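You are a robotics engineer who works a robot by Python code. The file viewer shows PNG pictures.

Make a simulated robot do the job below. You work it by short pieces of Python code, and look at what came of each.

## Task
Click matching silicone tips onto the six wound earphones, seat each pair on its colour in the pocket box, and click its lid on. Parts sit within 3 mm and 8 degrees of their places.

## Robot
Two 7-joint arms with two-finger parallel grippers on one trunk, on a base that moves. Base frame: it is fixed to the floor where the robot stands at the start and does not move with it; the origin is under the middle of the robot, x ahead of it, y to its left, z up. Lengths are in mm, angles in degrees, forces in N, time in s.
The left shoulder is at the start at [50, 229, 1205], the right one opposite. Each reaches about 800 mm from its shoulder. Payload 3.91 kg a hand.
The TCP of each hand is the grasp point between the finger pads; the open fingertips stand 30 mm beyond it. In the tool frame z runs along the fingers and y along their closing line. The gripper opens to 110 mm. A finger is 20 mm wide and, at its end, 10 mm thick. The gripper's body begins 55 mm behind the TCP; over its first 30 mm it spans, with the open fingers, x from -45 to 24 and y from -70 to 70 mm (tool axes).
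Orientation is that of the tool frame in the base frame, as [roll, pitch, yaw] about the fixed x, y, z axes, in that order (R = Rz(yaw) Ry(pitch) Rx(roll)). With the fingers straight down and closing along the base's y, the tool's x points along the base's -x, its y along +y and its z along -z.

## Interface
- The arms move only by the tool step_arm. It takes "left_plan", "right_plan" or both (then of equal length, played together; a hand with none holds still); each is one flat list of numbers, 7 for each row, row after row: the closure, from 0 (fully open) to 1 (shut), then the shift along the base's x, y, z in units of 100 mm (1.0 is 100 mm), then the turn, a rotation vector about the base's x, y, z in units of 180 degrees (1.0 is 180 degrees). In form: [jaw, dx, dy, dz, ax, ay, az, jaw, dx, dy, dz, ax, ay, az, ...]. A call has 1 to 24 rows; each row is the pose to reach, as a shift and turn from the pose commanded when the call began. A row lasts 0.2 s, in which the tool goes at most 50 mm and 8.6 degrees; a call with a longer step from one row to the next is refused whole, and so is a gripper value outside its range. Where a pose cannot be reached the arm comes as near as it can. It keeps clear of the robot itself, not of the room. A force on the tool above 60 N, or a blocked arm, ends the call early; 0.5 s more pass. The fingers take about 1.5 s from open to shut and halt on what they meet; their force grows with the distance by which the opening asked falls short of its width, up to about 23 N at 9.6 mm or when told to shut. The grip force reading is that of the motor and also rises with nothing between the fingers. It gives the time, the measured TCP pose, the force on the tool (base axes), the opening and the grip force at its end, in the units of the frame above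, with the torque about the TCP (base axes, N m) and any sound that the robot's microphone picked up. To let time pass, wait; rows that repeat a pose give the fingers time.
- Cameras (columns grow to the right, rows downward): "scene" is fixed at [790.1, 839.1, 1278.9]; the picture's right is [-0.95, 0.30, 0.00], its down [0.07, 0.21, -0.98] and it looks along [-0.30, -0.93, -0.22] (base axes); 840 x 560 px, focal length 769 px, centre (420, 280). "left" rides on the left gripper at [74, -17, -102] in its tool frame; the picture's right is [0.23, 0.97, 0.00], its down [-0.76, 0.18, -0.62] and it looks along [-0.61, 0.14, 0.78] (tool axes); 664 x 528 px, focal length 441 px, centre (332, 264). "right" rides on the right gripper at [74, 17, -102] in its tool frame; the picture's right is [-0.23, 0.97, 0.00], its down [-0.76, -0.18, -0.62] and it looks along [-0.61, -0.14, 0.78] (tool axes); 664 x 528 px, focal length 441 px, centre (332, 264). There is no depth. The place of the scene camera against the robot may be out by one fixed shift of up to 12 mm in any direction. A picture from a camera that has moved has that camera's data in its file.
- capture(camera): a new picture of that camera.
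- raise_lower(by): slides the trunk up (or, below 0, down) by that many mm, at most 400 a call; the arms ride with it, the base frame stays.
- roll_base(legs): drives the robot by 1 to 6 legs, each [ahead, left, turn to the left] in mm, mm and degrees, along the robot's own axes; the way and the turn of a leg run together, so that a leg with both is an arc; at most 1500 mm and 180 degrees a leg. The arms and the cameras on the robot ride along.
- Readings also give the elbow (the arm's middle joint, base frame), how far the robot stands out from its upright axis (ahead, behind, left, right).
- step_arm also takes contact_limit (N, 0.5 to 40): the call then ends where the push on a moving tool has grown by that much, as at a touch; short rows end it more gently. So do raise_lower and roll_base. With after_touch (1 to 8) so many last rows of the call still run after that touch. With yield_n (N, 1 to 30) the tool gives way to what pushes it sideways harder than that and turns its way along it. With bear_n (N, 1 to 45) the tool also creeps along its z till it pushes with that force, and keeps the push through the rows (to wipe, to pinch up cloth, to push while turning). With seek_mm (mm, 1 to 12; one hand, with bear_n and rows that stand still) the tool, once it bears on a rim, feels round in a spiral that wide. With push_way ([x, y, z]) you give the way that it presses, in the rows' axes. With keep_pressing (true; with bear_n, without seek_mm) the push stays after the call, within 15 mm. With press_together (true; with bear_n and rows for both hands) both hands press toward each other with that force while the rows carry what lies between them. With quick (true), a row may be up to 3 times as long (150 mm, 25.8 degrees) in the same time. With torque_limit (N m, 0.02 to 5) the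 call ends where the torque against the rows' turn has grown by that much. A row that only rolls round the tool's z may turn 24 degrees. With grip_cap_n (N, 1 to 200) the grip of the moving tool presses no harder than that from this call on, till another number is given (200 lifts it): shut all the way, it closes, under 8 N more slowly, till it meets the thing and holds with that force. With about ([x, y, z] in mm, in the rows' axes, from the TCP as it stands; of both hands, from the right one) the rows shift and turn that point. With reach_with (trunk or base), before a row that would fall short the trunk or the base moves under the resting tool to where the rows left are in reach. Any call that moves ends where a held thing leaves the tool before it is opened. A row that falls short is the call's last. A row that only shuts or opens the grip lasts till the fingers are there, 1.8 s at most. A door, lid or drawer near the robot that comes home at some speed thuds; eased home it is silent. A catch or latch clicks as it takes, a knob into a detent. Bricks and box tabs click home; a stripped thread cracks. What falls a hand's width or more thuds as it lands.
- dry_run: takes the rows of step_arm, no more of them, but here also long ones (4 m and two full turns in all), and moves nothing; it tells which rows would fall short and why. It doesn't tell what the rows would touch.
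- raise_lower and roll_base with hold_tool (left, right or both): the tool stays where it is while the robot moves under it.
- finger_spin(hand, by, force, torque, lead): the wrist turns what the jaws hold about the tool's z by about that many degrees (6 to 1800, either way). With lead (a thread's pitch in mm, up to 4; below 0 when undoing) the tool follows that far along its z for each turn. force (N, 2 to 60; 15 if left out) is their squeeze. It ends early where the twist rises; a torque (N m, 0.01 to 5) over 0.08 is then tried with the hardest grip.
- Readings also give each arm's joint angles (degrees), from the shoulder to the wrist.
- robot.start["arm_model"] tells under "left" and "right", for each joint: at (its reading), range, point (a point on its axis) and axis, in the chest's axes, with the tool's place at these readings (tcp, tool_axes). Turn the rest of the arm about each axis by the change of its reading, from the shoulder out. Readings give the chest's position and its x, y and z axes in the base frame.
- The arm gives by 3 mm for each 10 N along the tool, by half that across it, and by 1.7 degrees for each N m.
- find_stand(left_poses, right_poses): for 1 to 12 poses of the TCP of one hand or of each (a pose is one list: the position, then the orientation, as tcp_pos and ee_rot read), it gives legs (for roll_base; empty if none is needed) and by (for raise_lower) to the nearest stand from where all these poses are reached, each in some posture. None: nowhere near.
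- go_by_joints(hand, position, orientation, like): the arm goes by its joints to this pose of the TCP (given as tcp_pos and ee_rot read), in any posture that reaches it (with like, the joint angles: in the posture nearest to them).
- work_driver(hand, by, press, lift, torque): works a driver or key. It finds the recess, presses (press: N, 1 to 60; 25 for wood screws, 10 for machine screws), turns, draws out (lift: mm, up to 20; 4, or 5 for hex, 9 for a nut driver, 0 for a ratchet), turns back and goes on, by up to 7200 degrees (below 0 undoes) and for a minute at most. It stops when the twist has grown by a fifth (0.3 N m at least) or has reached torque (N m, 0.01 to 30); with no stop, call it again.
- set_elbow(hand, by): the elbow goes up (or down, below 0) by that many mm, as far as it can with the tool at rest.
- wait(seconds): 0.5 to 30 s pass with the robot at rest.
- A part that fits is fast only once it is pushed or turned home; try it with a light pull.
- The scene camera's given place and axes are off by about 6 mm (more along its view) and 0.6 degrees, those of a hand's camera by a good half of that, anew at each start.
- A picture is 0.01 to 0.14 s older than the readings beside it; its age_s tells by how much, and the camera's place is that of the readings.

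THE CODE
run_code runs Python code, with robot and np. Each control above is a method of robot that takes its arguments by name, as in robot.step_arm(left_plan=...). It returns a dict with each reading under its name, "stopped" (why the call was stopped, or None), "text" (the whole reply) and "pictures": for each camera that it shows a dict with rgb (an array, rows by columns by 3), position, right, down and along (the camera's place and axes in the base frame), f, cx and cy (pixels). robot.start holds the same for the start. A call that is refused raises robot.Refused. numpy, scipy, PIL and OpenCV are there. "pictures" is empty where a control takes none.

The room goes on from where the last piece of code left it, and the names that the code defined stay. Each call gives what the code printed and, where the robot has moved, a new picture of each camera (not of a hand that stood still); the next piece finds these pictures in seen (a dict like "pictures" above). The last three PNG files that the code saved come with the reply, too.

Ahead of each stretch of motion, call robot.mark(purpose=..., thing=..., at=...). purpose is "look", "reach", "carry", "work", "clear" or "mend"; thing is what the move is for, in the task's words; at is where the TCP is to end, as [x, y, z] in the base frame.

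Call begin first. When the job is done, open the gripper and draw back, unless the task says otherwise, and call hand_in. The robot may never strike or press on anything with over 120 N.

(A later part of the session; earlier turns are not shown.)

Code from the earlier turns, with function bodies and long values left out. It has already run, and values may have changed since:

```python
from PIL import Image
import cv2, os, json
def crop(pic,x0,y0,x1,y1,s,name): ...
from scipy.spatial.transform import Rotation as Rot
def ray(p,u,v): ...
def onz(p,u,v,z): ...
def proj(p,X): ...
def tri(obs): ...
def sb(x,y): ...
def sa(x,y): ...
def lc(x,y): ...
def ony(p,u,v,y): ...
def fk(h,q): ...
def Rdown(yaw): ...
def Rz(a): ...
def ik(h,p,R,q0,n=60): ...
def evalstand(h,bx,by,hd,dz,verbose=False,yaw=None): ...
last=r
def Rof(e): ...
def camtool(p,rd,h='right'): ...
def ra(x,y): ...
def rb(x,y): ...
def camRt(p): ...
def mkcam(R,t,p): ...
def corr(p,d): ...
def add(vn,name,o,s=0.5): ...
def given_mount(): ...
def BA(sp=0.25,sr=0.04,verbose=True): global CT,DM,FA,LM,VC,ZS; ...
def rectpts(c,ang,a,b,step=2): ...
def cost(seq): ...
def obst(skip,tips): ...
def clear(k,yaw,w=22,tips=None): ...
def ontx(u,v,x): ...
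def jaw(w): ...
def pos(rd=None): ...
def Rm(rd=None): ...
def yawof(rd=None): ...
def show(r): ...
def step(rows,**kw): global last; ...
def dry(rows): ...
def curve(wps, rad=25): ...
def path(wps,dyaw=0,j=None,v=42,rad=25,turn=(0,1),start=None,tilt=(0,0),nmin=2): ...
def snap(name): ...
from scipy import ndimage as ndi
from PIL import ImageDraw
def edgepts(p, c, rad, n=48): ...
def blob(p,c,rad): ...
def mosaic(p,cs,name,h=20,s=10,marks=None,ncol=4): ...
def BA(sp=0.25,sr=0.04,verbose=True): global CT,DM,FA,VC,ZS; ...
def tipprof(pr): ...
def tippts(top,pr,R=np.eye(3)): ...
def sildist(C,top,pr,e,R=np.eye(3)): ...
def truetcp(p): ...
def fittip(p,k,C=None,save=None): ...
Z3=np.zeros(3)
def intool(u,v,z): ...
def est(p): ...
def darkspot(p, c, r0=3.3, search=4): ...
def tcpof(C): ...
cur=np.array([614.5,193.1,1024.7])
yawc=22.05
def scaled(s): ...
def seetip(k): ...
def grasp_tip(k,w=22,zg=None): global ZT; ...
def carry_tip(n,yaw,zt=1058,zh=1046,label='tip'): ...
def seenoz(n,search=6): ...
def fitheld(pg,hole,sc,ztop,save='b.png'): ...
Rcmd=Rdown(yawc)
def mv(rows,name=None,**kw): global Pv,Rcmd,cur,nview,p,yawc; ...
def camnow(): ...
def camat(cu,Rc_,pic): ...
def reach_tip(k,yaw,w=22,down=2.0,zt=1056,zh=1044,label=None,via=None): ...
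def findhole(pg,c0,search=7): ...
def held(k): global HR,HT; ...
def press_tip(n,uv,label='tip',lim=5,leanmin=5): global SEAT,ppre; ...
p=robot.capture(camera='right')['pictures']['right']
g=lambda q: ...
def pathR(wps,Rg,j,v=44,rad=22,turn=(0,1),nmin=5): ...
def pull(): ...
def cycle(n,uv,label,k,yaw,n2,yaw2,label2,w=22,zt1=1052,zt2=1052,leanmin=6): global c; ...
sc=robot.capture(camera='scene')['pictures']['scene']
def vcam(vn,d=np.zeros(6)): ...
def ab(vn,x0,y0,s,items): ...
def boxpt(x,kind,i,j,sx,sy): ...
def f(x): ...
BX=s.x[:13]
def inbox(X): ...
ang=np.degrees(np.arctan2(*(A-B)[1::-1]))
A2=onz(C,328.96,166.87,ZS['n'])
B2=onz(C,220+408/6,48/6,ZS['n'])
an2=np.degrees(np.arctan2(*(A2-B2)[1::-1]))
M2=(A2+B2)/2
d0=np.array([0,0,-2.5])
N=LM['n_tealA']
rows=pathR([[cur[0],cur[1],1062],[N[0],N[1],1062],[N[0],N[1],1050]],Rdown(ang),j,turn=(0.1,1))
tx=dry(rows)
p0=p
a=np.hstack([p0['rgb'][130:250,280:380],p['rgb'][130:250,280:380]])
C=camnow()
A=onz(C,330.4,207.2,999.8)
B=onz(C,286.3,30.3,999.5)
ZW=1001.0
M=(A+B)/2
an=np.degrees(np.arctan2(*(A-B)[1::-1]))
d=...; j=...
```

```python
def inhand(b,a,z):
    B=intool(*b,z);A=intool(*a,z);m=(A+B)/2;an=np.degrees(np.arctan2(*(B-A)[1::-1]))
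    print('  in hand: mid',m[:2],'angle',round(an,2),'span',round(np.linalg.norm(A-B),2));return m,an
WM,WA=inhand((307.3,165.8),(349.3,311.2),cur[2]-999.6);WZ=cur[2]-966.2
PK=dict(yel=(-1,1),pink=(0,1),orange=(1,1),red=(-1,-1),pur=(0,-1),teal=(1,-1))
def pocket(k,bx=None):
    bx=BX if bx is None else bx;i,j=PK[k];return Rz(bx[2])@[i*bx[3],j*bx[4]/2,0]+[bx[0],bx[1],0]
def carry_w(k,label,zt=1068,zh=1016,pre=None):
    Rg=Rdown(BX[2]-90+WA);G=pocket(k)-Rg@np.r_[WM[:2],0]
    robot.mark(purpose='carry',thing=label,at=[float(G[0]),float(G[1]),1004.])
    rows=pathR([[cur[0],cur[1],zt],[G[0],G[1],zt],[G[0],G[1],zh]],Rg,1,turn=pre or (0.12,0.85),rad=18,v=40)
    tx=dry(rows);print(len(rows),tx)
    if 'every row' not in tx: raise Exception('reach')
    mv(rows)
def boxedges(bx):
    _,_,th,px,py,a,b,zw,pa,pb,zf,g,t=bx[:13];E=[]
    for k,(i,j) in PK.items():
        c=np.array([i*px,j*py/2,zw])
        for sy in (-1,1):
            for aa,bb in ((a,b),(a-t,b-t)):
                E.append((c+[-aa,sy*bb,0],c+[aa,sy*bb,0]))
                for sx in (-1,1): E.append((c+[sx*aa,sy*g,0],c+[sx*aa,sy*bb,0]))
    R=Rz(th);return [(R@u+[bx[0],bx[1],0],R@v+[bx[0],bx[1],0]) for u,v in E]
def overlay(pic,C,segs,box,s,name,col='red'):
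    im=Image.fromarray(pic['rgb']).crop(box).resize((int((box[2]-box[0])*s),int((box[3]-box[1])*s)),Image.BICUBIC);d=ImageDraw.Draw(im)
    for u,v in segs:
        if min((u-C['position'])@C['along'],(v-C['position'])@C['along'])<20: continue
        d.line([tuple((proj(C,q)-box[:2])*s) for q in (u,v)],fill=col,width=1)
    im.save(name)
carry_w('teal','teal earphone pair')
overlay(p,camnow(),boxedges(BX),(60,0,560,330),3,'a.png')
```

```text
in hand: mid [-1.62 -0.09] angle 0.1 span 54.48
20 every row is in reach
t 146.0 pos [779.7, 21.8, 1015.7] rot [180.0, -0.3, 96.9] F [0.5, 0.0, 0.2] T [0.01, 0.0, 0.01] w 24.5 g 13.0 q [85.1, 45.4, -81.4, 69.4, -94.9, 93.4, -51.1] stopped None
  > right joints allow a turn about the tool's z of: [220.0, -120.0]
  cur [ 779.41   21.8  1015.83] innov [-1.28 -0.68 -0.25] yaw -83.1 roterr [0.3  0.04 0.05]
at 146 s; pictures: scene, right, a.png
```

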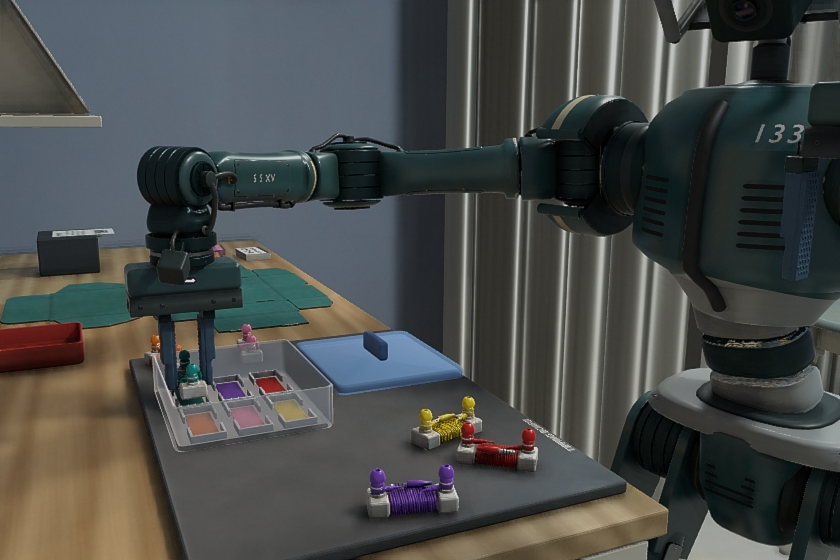

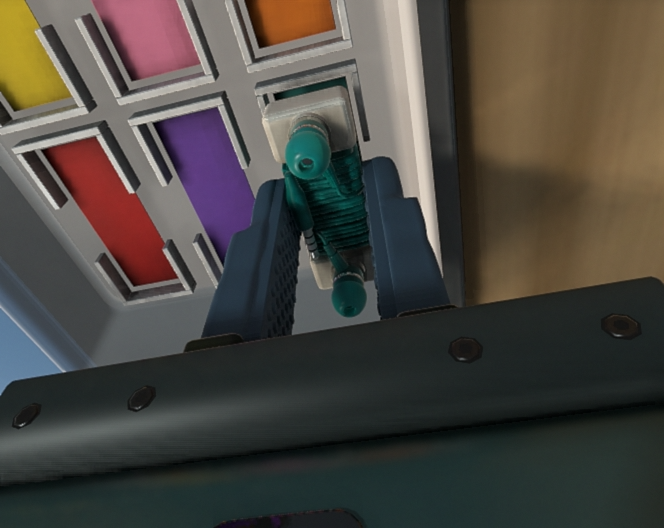

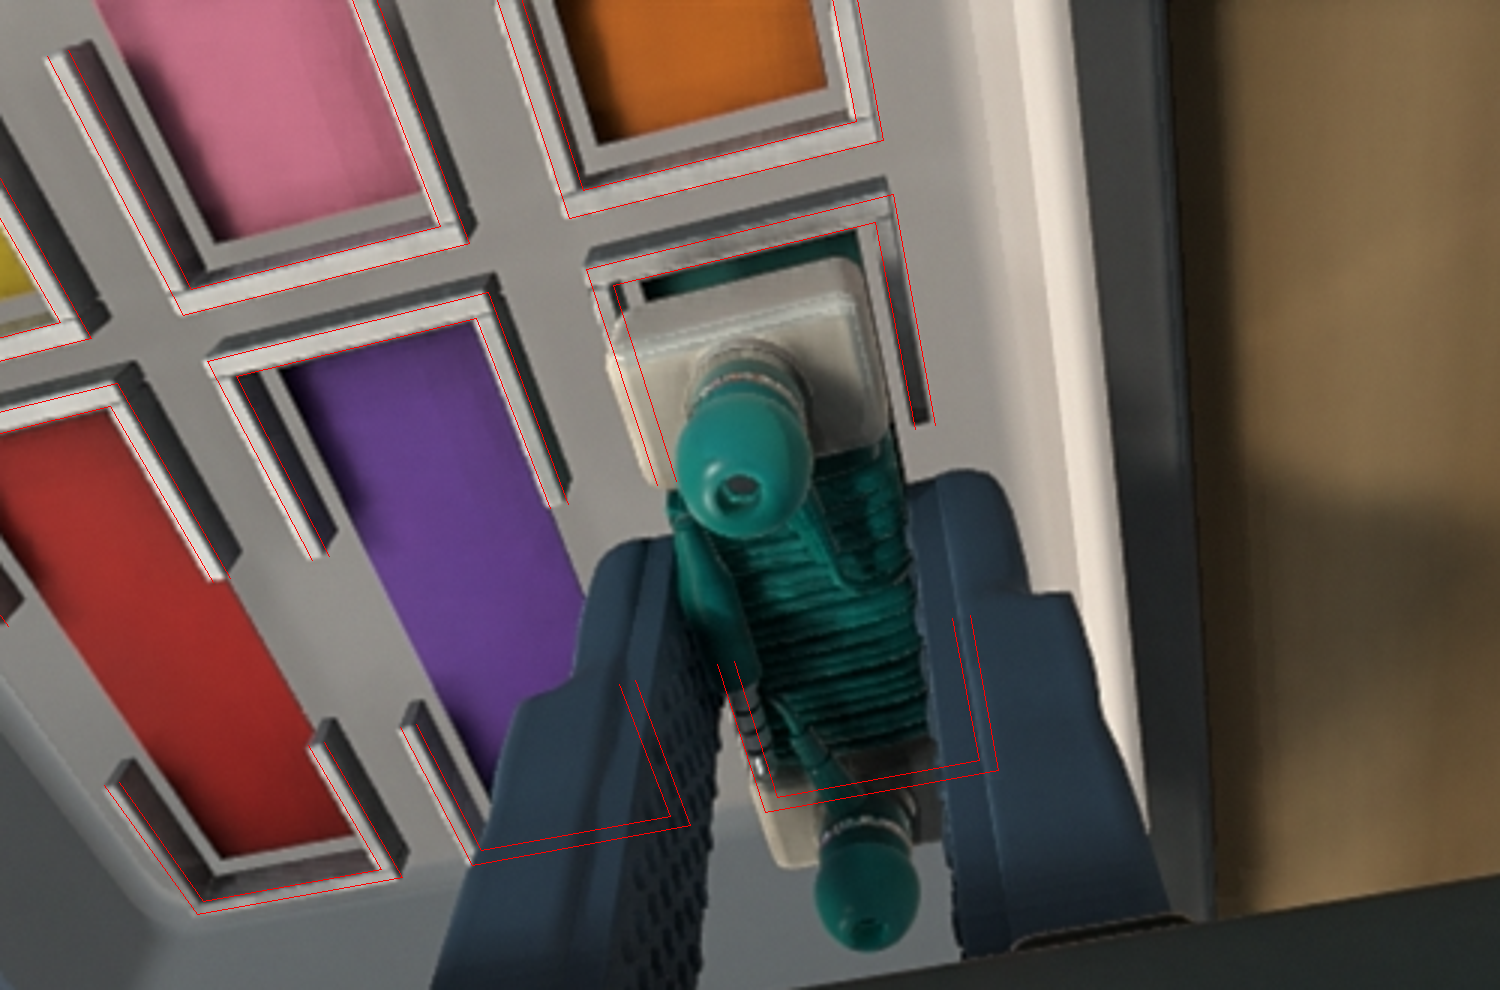

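```python
print('front bottom edge',intool(60+740/3,280/3,WZ-0.7),'rim',[inbox(onz(camnow(),60+x/3,y/3,1007.5))[0] for x,y in ((1038,200),(1090,200))])
def lower_w(k,label,off=(0,0),dth=0):
    Rg=Rdown(BX[2]+dth-90+WA);G=pocket(k)+Rz(BX[2])@[off[0],off[1],0]-Rg@np.r_[WM[:2],0]
    d=G-cur;d[2]=0;rv=Rot.from_matrix(Rg@Rcmd.T).as_rotvec(degrees=True);z0=970.3+WZ;h=cur[2]-z0;print('  shift',d,rv,'to floor',round(h,1))
    zs=[1.5]+list(np.arange(4,h-2.4,2.5));zs+=list(np.arange(zs[-1]+1.5,h+4.5,1.2))
    r=mv([(1,d+[0,0,-z],rv) for z in zs],contact_limit=3)
    print('  winder bottom at',round(cur[2]-WZ,2));return r['stopped'] and cur[2]-WZ<972.5
print(lower_w('teal','teal earphone pair',off=(-0.3,0)))
overlay(p,camnow(),boxedges(BX),(160,20,480,330),4,'a.png')
```

```text
front bottom edge [33.82  0.54 33.91] rim [np.float64(71.84822721686889), np.float64(75.92407953690821)]
  shift [0.54 0.41 0.  ] [-0.  0. -0.] to floor 10.9
t 148.4 pos [780.6, 20.9, 1003.5] rot [180.0, -0.2, 96.9] F [-1.0, 0.6, 0.8] T [-0.01, -0.02, -0.01] w 24.5 g 12.7 q [84.0, 45.2, -81.7, 69.2, -95.4, 92.1, -51.2] stopped stopped in row 10 (right hand): the force on the tool changed by as much as was asked; the commanded pose now lies on the row's line, as far along as the tool got
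  > right joints allow a turn about the tool's z of: [220.0, -120.0]
  > stopped in row 10 (right hand): the force on the tool changed by as much as was asked; the commanded pose now lies on the row's line, as far along as the tool got
  cur [ 779.88   21.74 1003.45] innov [-0.11 -0.83  2.82] yaw -83.1 roterr [0.2  0.02 0.05]
  winder bottom at 968.84
True
at 148 s; pictures: scene, right, a.png
```

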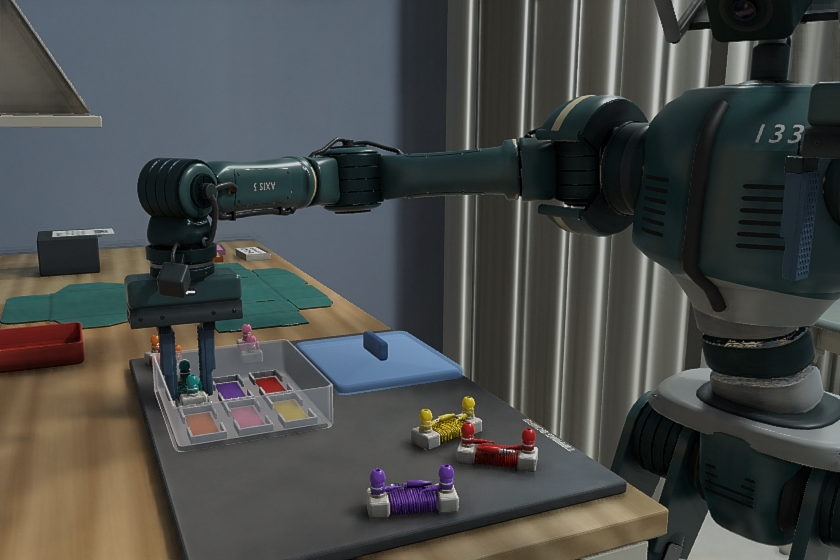

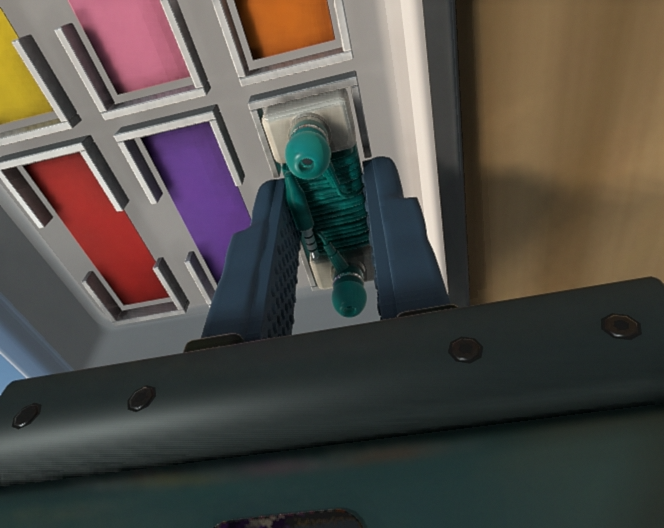

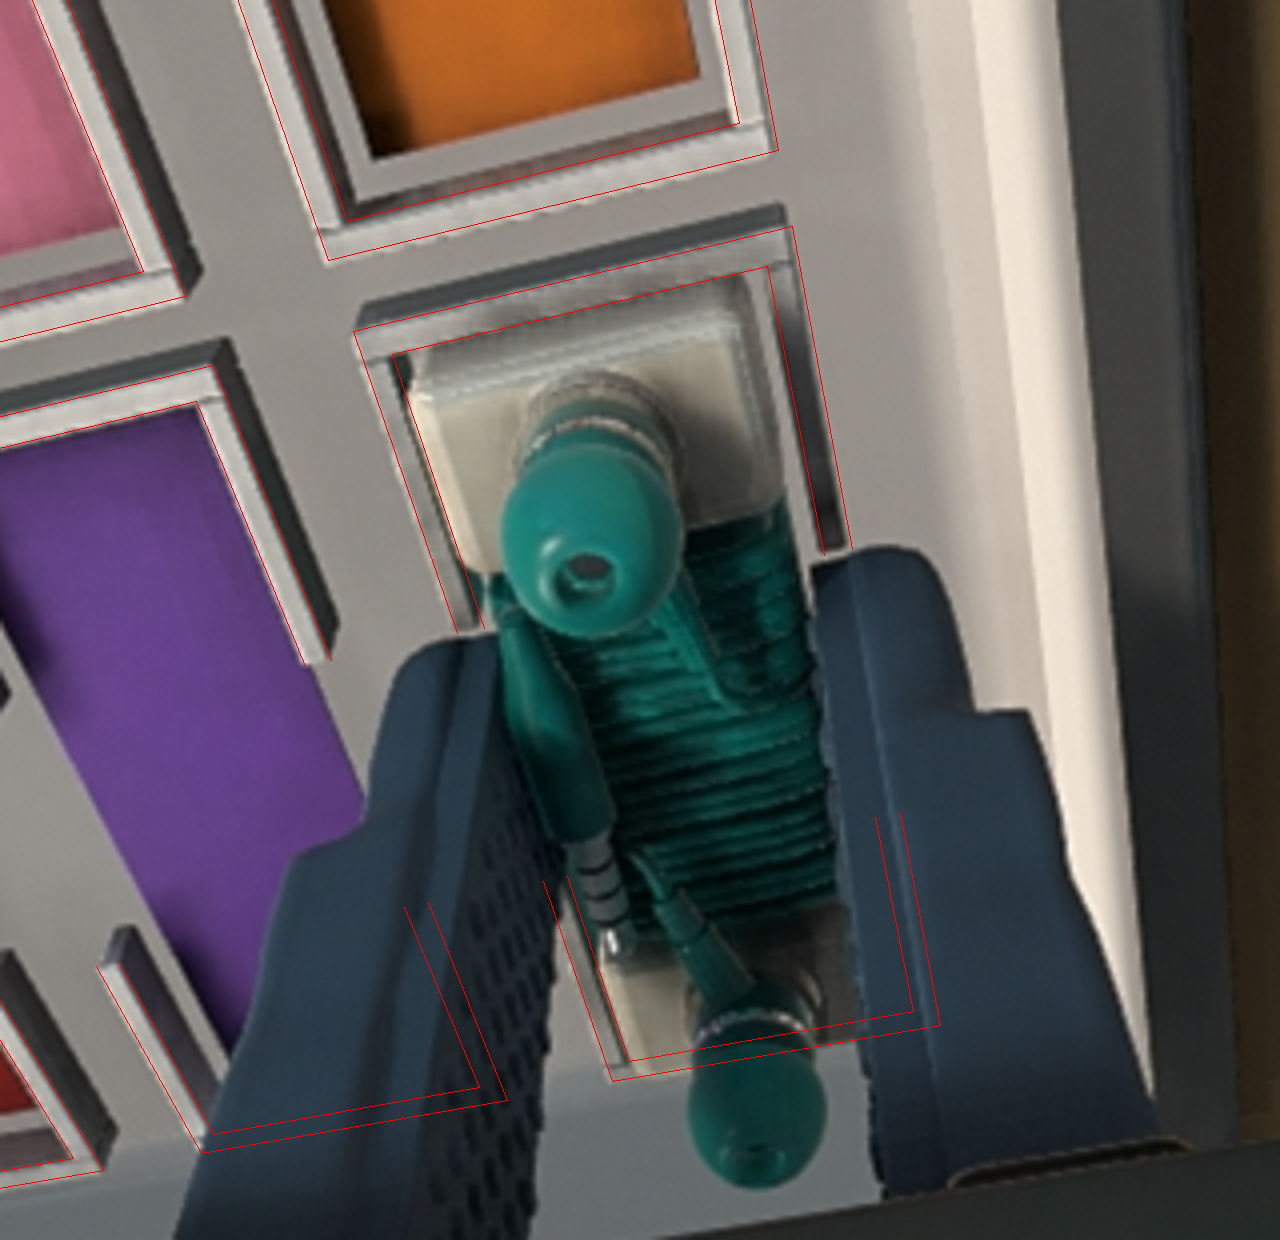

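```python
WD={}
for k,n in dict(orange='or',pink='pink',yel='yel',red='red',pur='pur').items():
    A,B=LM['n_'+n+'A'],LM['n_'+n+'B'];WD[k]=((A+B)[:2]/2,float(np.degrees(np.arctan2(*(A-B)[1::-1]))));print(k,WD[k],np.linalg.norm(A-B))
def release_reach(k_old,goal,yaw,label,wn=36,zt=1060,zh=1042,at=None):
    i=PK[k_old][0];w0=last['right_gripper_width']+4.2;j0=jaw(w0);d0=Rz(BX[2])@[-0.5*i,0,0]
    robot.mark(purpose='clear',thing='seated pair',at=[float(cur[0]),float(cur[1]),1050.])
    mv([(j0,d0,Z3)])
    robot.mark(purpose='reach',thing=label,at=at or [float(goal[0]),float(goal[1]),ZW])
    rows=pathR([[cur[0],cur[1],zt+4],[goal[0],goal[1],zt],[goal[0],goal[1],zh]],Rdown(yaw),j0,turn=(0.22,1),rad=16,v=40)
    out=[];free=False
    for j,q,a in rows:
        out.append((jaw(wn) if free else j0,q,a))
        if cur[2]+q[2]>1046: free=True
    out[-1]=(jaw(wn),)+out[-1][1:]
    tx=dry(out);print(len(out),tx,[np.round(o[1]).tolist() for o in out[:4]])
    if 'every row' not in tx: raise Exception('reach')
    mv(out)
def seew(k,flip=False):
    m,an=WD[k];C=camnow();ax=np.array([np.cos(np.radians(an)),np.sin(np.radians(an))]);cs=[proj(C,np.r_[m+s*27*ax,999.5]) for s in (-1,1)]
    print('  predicted holes',cs);mosaic(p,cs,'a.png',h=22,s=14,marks=cs)
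release_reach('teal',WD['orange'][0],WD['orange'][1],'orange earphone pair');seew('orange')
```

```text
orange (array([ 803.11, -108.58]), -63.55463788428712) 53.264563489113456
pink (array([ 702.74, -125.22]), -90.24554501268976) 53.31017581784775
yel (array([548.64, 189.21]), 21.661958798835343) 54.94679125568666
red (array([525.  , 253.12]), -31.069642871947984) 54.456051313840135
pur (array([623.03, 308.57]), -9.575901326341535) 54.12704576494992
t 149.0 pos [780.5, 20.9, 1003.4] rot [180.0, -0.2, 96.9] F [0.4, 0.5, 0.2] T [-0.01, 0.01, -0.01] w 28.2 g 0.2 q [84.0, 45.2, -81.7, 69.2, -95.4, 92.1, -51.1] stopped None
  > right joints allow a turn about the tool's z of: [220.0, -120.0]
  cur [ 779.55   21.56 1003.41] innov [ 0.4  -0.3  -0.09] yaw -83.1 roterr [0.2  0.02 0.05]
6 every row is in reach [[0.0, 0.0, 24.0], [2.0, -10.0, 60.0], [9.0, -49.0, 59.0], [16.0, -88.0, 58.0]]
t 150.6 pos [803.6, -108.2, 1043.5] rot [179.9, -0.2, 116.4] F [0.0, -0.2, 0.4] T [0.0, 0.04, 0.01] w 36.4 g 0.0 q [87.5, 56.4, -80.0, 62.9, -94.7, 96.3, -88.1] stopped None
  > right joints allow a turn about the tool's z of: [260.0, -80.0]
  cur [ 803.23 -108.53 1042.81] innov [0.22 0.1  1.47] yaw -63.6 roterr [ 0.22 -0.   -0.05]
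  predicted holes [array([311.3 , 105.05]), array([345.07, 234.82])]
at 151 s; pictures: scene, right, a.png
```

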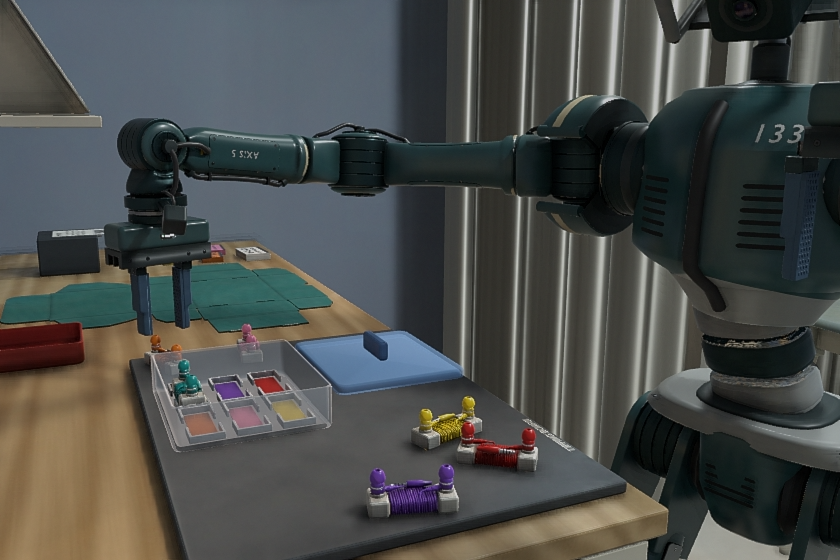

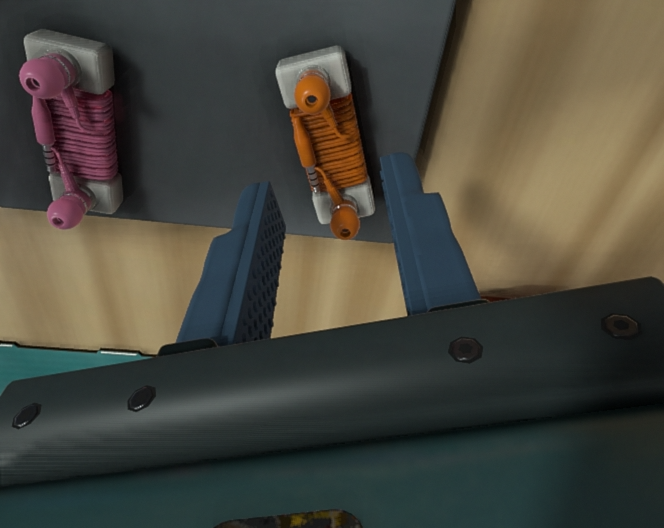

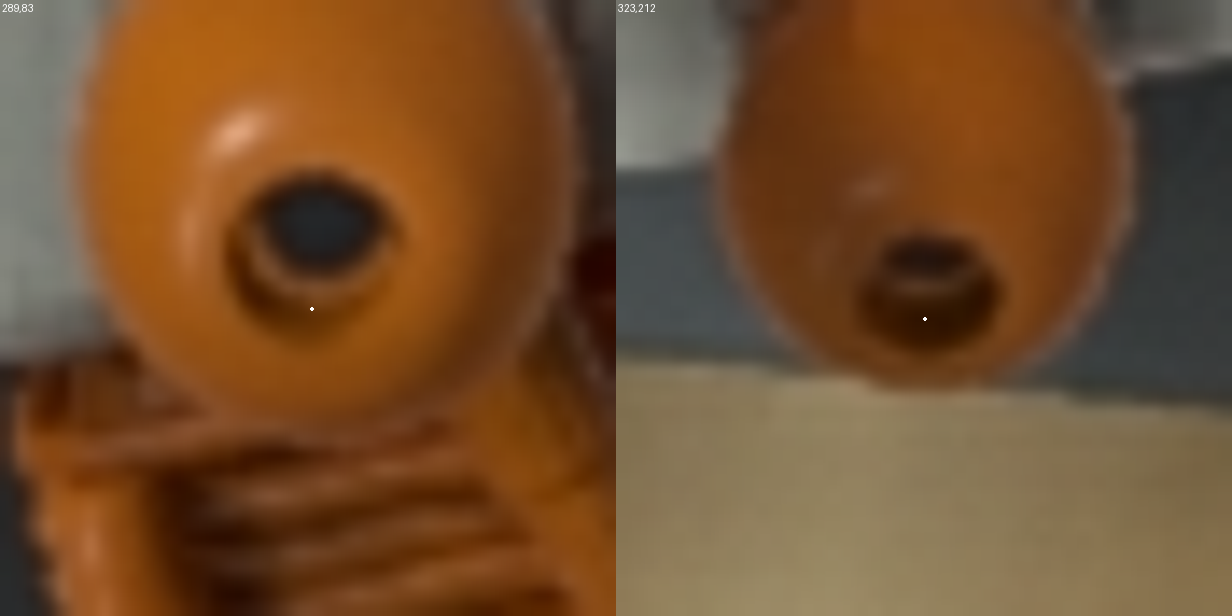

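```python
sc2=robot.capture(camera='scene')['pictures']['scene']
g=lambda q:cv2.GaussianBlur(q['rgb'][400:452,200:335].astype(np.float32).mean(2),(0,0),.6)
def shift2(a,b,box):
    x0,y0,x1,y1=box;f=lambda q:cv2.GaussianBlur(q['rgb'].astype(np.float32).mean(2),(0,0),.7)[y0:y1,x0:x1]
    W=np.eye(2,3,dtype=np.float32);cc,W=cv2.findTransformECC(f(a),f(b),W,cv2.MOTION_TRANSLATION,(3,100,1e-6),None,1);return W[:,2],round(cc,3)
print(shift2(sc,sc2,(215,400,338,445)),shift2(sc,sc2,(215,335,305,398)),shift2(sc,sc2,(405,395,545,475)))
def grasp_w(k,b,a,label,wn=36):
    global WZ
    C=camnow();A=onz(C,*a,999.5);B=onz(C,*b,999.5);M=(A+B)/2;an=np.degrees(np.arctan2(*(A-B)[1::-1]));print('  winder',M,an,np.linalg.norm(A-B))
    d=np.r_[M[:2],ZW]-cur;rv=np.array([0,0,(an-yawc+180)%360-180]);j=jaw(wn)
    if abs(rv[2])>6 or np.linalg.norm(d[:2])>6: raise Exception('off')
    r=mv([(j,d*[1,1,.35],rv),(j,d*[1,1,.75],rv),(j,d*[1,1,.94],rv),(j,d,rv),(1,d,rv)],grip_cap_n=14);WZ=cur[2]-966.2
    z=cur[2]-999.5;cs=[proj(CT,[s*27,0,z]) for s in (1,-1)];mosaic(p,cs,'a.png',h=26,s=12,marks=cs)
grasp_w('orange',(311.4,101.3),(345.3,232.9),'orange earphone pair')
```

```text
(array([-1.35,  0.11], dtype=float32), 0.944) (array([-1.24,  0.19], dtype=float32), 0.95) (array([0.01, 0.  ], dtype=float32), 0.999)
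  winder [ 802.93 -107.5   999.5 ] -63.61692404980511 54.280421926748765
t 153.0 pos [803.3, -107.4, 1001.3] rot [179.9, -0.2, 116.3] F [-0.9, 0.3, 0.0] T [-0.01, 0.0, -0.01] w 24.7 g 12.4 q [82.9, 56.4, -80.6, 63.3, -95.0, 91.3, -87.7] stopped None
  > right joints allow a turn about the tool's z of: [260.0, -80.0]
  cur [ 802.93 -107.57 1001.11] innov [-0.01 -0.15  0.26] yaw -63.6 roterr [ 0.22 -0.   -0.08]
at 153 s; pictures: scene, right, a.png
```

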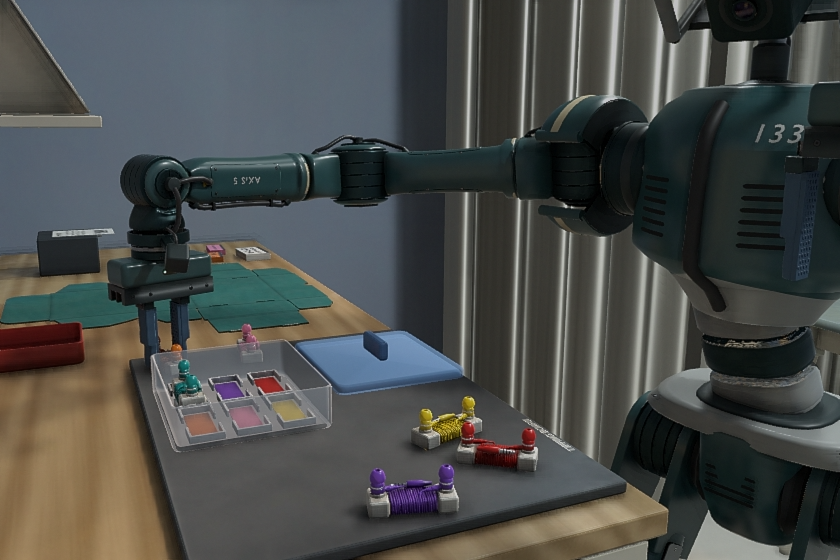

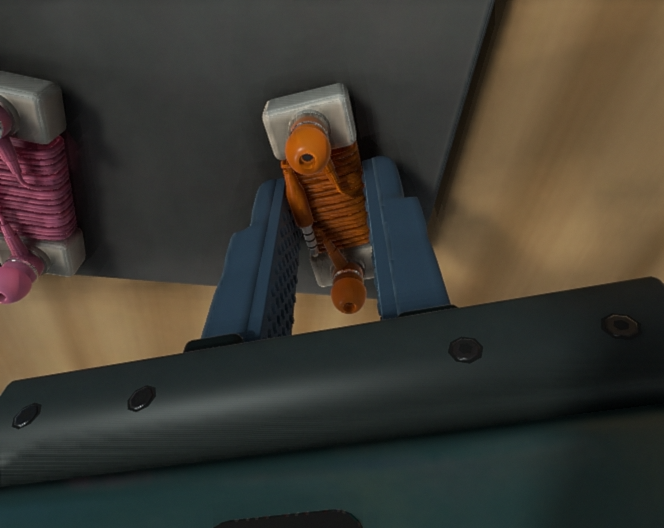

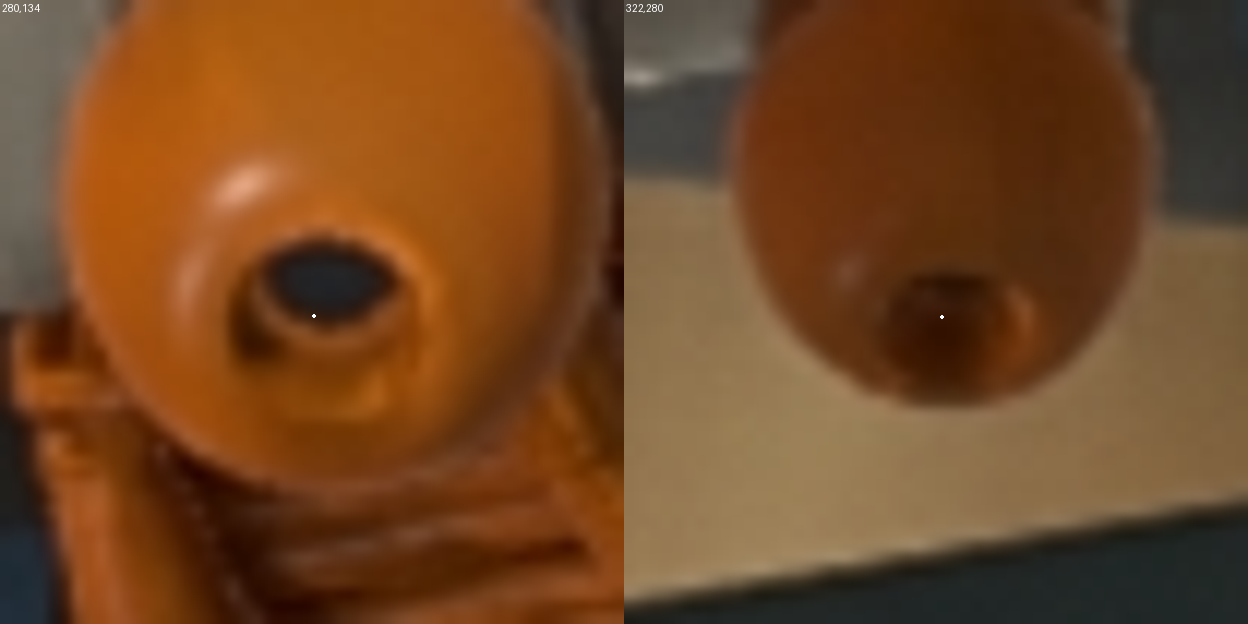

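```python
BX[:2]+=1.4*Rz(BX[2])[:2,0]
WM,WA=inhand((307.1,161.3),(349.6,307.9),cur[2]-999.5)
def carry_w(k,label,zt=1070,zh=1016,pre=None,flip=0):
    Rg=Rdown(BX[2]-90+WA);G=pocket(k)+Rz(BX[2])@[-1.0*PK[k][0],0,0]-Rg@np.r_[WM[:2],0]
    robot.mark(purpose='carry',thing=label,at=[float(G[0]),float(G[1]),1004.])
    rows=pathR([[cur[0],cur[1],zt],[G[0],G[1],zt],[G[0],G[1],zh]],Rg,1,turn=pre or (0.12,0.8),rad=16,v=30)
    tx=dry(rows);print(len(rows),tx,[np.round(cur+o[1]-[G[0],G[1],0]).tolist() for o in rows[-6:]])
    if 'every row' not in tx: raise Exception('reach')
    mv(rows);overlay(p,camnow(),boxedges(BX),(60,0,560,330),3,'a.png')
carry_w('orange','orange earphone pair')
```

```text
in hand: mid [-0.54  0.19] angle -0.04 span 54.43
13 every row is in reach [[9.0, -61.0, 1070.0], [5.0, -31.0, 1070.0], [0.0, -3.0, 1065.0], [0.0, 0.0, 1040.0], [0.0, 0.0, 1023.0], [0.0, 0.0, 1016.0]]
t 156.0 pos [771.4, 103.5, 1016.1] rot [-179.9, -0.2, 96.7] F [0.2, -0.6, 0.2] T [-0.03, 0.03, -0.01] w 24.7 g 12.3 q [85.5, 34.1, -81.7, 64.4, -95.8, 93.6, -44.7] stopped None
  > right joints allow a turn about the tool's z of: [220.0, -120.0]
  cur [ 770.87  103.1  1015.71] innov [-0.04  1.25 -0.45] yaw -83.3 roterr [ 0.19  0.12 -0.02]
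at 156 s; pictures: scene, right, a.png
```

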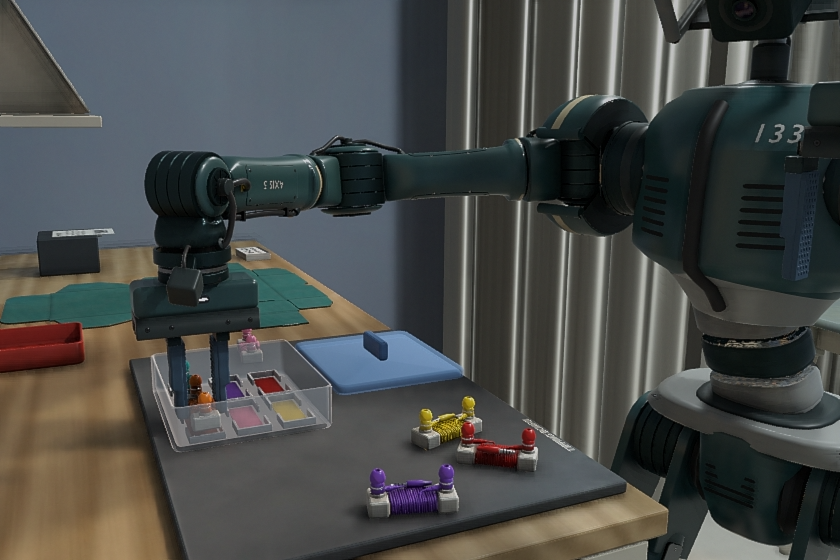

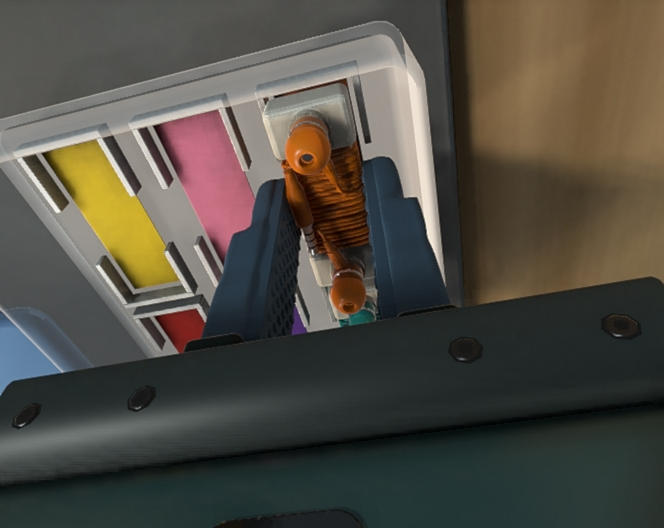

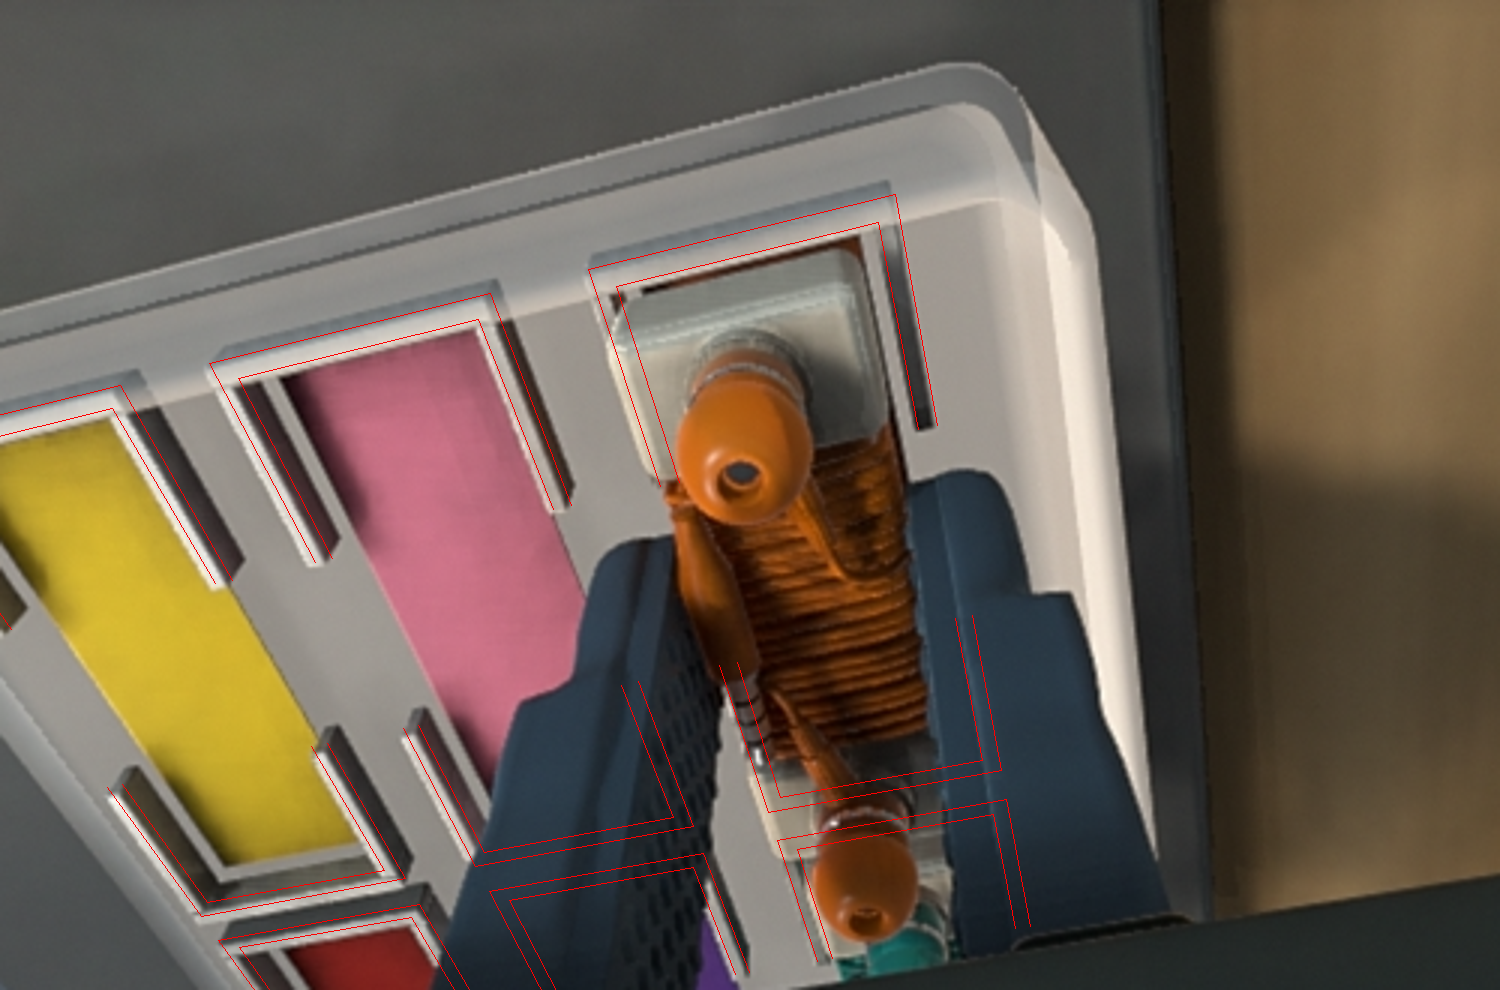

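```python
from scipy.optimize import minimize
from matplotlib.path import Path as MP
def fitbox(skip=(),pic=None,C=None,mask=True):
    pic=pic or p;C=C or camnow();im=ndi.gaussian_filter(np.log(pic['rgb'].astype(float).mean(2)+20),.7);gy,gx=np.gradient(im)
    b0=BX.copy();b0[:3]=0;pts=[];dirs=[];ks=list(PK)
    for n,(u,v) in enumerate(boxedges(b0)):
        if ks[n//12] in skip: continue
        L_=np.linalg.norm(v-u);
        for t in np.arange(2.5,L_-2,1.): pts.append(u+(v-u)*t/L_);dirs.append((v-u)/L_)
    pts=np.array(pts);dirs=np.array(dirs)
    W=lambda x,q:q@Rz(BX[2]+x[2]).T+[BX[0]+x[0],BX[1]+x[1],0]
    uv=proj(C,W([0,0,0],pts));ok=(uv[:,0]>5)&(uv[:,0]<659)&(uv[:,1]>5)&(uv[:,1]<385-uv[:,0]*.165-8)
    if mask: ok&=~MP([(255,95),(352,76),(368,150),(402,152),(460,320),(190,350),(225,228),(255,175)]).contains_points(uv)
    pts=pts[ok];t=proj(C,W([0,0,0],pts+dirs[ok]))-uv[ok];t/=np.linalg.norm(t,axis=1)[:,None];nn=np.c_[-t[:,1],t[:,0]]
    def sc(x):
        q=proj(C,W(x,pts))-.5;s=lambda g:ndi.map_coordinates(g,[q[:,1],q[:,0]],order=1)
        return -np.sqrt(np.abs(s(gx)*nn[:,0]+s(gy)*nn[:,1])+1e-3).mean()
    best=min(((sc([a,b,0]),a,b) for a in np.arange(-2.4,2.5,.3) for b in np.arange(-2.4,2.5,.3)))
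    s=minimize(sc,[best[1],best[2],0],method='Nelder-Mead',options=dict(initial_simplex=np.array([best[1],best[2],0])+np.vstack([np.zeros(3),np.eye(3)*.2]),xatol=.01))
    print('  box shift',s.x,'score',round(-s.fun,3),'n',len(pts));return s.x
seated=['teal']
dx=fitbox(seated);BX[:3]+=dx
overlay(p,camnow(),boxedges(BX),(60,30,460,330),3,'b.png')
def lower_w(k,label,off=(0,0),dth=0):
    Rg=Rdown(BX[2]+dth-90+WA);G=pocket(k)+Rz(BX[2])@[off[0],off[1],0]-Rg@np.r_[WM[:2],0]
    d=G-cur;d[2]=0;rv=Rot.from_matrix(Rg@Rcmd.T).as_rotvec(degrees=True);z0=969.0+WZ;h=cur[2]-z0;print('  shift',d,rv,'to floor',round(h,1))
    zs=[1.5]+list(np.arange(4,h-2.0,2.5));zs+=list(np.arange(zs[-1]+1.5,h+4.5,1.2))
    r=mv([(1,d+[0,0,-z],rv) for z in zs],contact_limit=3)
    print('  winder bottom at',round(cur[2]-WZ,2));overlay(p,camnow(),boxedges(BX),(200,50,460,330),4,'a.png');return bool(r['stopped']) and cur[2]-WZ<971
if np.abs(dx).max()<1.5: print(lower_w('orange','orange earphone pair',off=(-0.7,0)))
```

```text
Traceback (most recent call last):
  File "code60", line 3, in <module>
    from matplotlib.path import Path as MP
ModuleNotFoundError: No module named 'matplotlib'
at 156 s; pictures: none, as the robot has not moved
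```

```python
from scipy.optimize import minimize
POLY=np.array([(255,95),(352,76),(368,150),(402,152),(460,320),(190,350),(225,228),(255,175)],np.float32)
def fitbox(skip=(),pic=None,C=None,mask=True):
    pic=pic or p;C=C or camnow();im=ndi.gaussian_filter(np.log(pic['rgb'].astype(float).mean(2)+20),.7);gy,gx=np.gradient(im)
    b0=BX.copy();b0[:3]=0;pts=[];dirs=[];ks=list(PK)
    for n,(u,v) in enumerate(boxedges(b0)):
        if ks[n//12] in skip: continue
        L_=np.linalg.norm(v-u)
        for t in np.arange(2.5,L_-2,1.): pts.append(u+(v-u)*t/L_);dirs.append((v-u)/L_)
    pts=np.array(pts);dirs=np.array(dirs)
    W=lambda x,q:q@Rz(BX[2]+x[2]).T+[BX[0]+x[0],BX[1]+x[1],0]
    uv=proj(C,W([0,0,0],pts));ok=(uv[:,0]>5)&(uv[:,0]<659)&(uv[:,1]>5)&(uv[:,1]<385-uv[:,0]*.165-8)
    if mask: ok&=np.array([cv2.pointPolygonTest(POLY,(float(a),float(b)),False)<0 for a,b in uv])
    pts=pts[ok];t=proj(C,W([0,0,0],pts+dirs[ok]))-uv[ok];t/=np.linalg.norm(t,axis=1)[:,None];nn=np.c_[-t[:,1],t[:,0]]
    def sc(x):
        q=proj(C,W(x,pts))-.5;s=lambda g:ndi.map_coordinates(g,[q[:,1],q[:,0]],order=1)
        return -np.sqrt(np.abs(s(gx)*nn[:,0]+s(gy)*nn[:,1])+1e-3).mean()
    best=min(((sc([a,b,0]),a,b) for a in np.arange(-1.8,1.9,.3) for b in np.arange(-1.8,1.9,.3)))
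    s=minimize(sc,[best[1],best[2],0],method='Nelder-Mead',options=dict(initial_simplex=np.array([best[1],best[2],0])+np.vstack([np.zeros(3),np.eye(3)*.2]),xatol=.01))
    print('  box shift',s.x,'score',round(-s.fun,3),'n',len(pts));return s.x
seated=['teal']
dx=fitbox(seated);BX[:3]+=dx
overlay(p,camnow(),boxedges(BX),(60,30,460,330),3,'b.png')
def lower_w(k,label,off=(0,0),dth=0):
    Rg=Rdown(BX[2]+dth-90+WA);G=pocket(k)+Rz(BX[2])@[off[0],off[1],0]-Rg@np.r_[WM[:2],0]
    d=G-cur;d[2]=0;rv=Rot.from_matrix(Rg@Rcmd.T).as_rotvec(degrees=True);z0=969.0+WZ;h=cur[2]-z0;print('  shift',d,rv,'to floor',round(h,1))
    zs=[1.5]+list(np.arange(4,h-2.0,2.5));zs+=list(np.arange(zs[-1]+1.5,h+4.5,1.2))
    r=mv([(1,d+[0,0,-z],rv) for z in zs],contact_limit=3)
    print('  winder bottom at',round(cur[2]-WZ,2));overlay(p,camnow(),boxedges(BX),(200,50,460,330),4,'a.png');return bool(r['stopped']) and cur[2]-WZ<971
if np.abs(dx).max()<1.3 and dx[1]<0: print(lower_w('orange','orange earphone pair',off=(-0.7,0)))
```

```text
box shift [-0.86 -0.97  0.07] score 0.418 n 595
  shift [-0.59 -1.68  0.  ] [ 0.   -0.    0.07] to floor 11.8
t 157.3 pos [770.4, 100.1, 1012.2] rot [-179.9, -0.2, 96.7] F [-0.2, -0.4, -0.3] T [0.0, 0.03, 0.03] w 24.7 g 12.2 q [85.2, 34.6, -81.7, 64.9, -95.9, 93.3, -44.7] stopped stopped in row 4 (right hand): the force on the tool changed by as much as was asked; the commanded pose now lies on the row's line, as far along as the tool got
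  > right joints allow a turn about the tool's z of: [220.0, -120.0]
  > stopped in row 4 (right hand): the force on the tool changed by as much as was asked; the commanded pose now lies on the row's line, as far along as the tool got
  cur [ 770.16  100.55 1012.08] innov [-0.17 -0.99 11.69] yaw -83.2 roterr [ 0.19  0.12 -0.09]
  winder bottom at 977.17
False
at 157 s; pictures: scene, b.png, a.png
```

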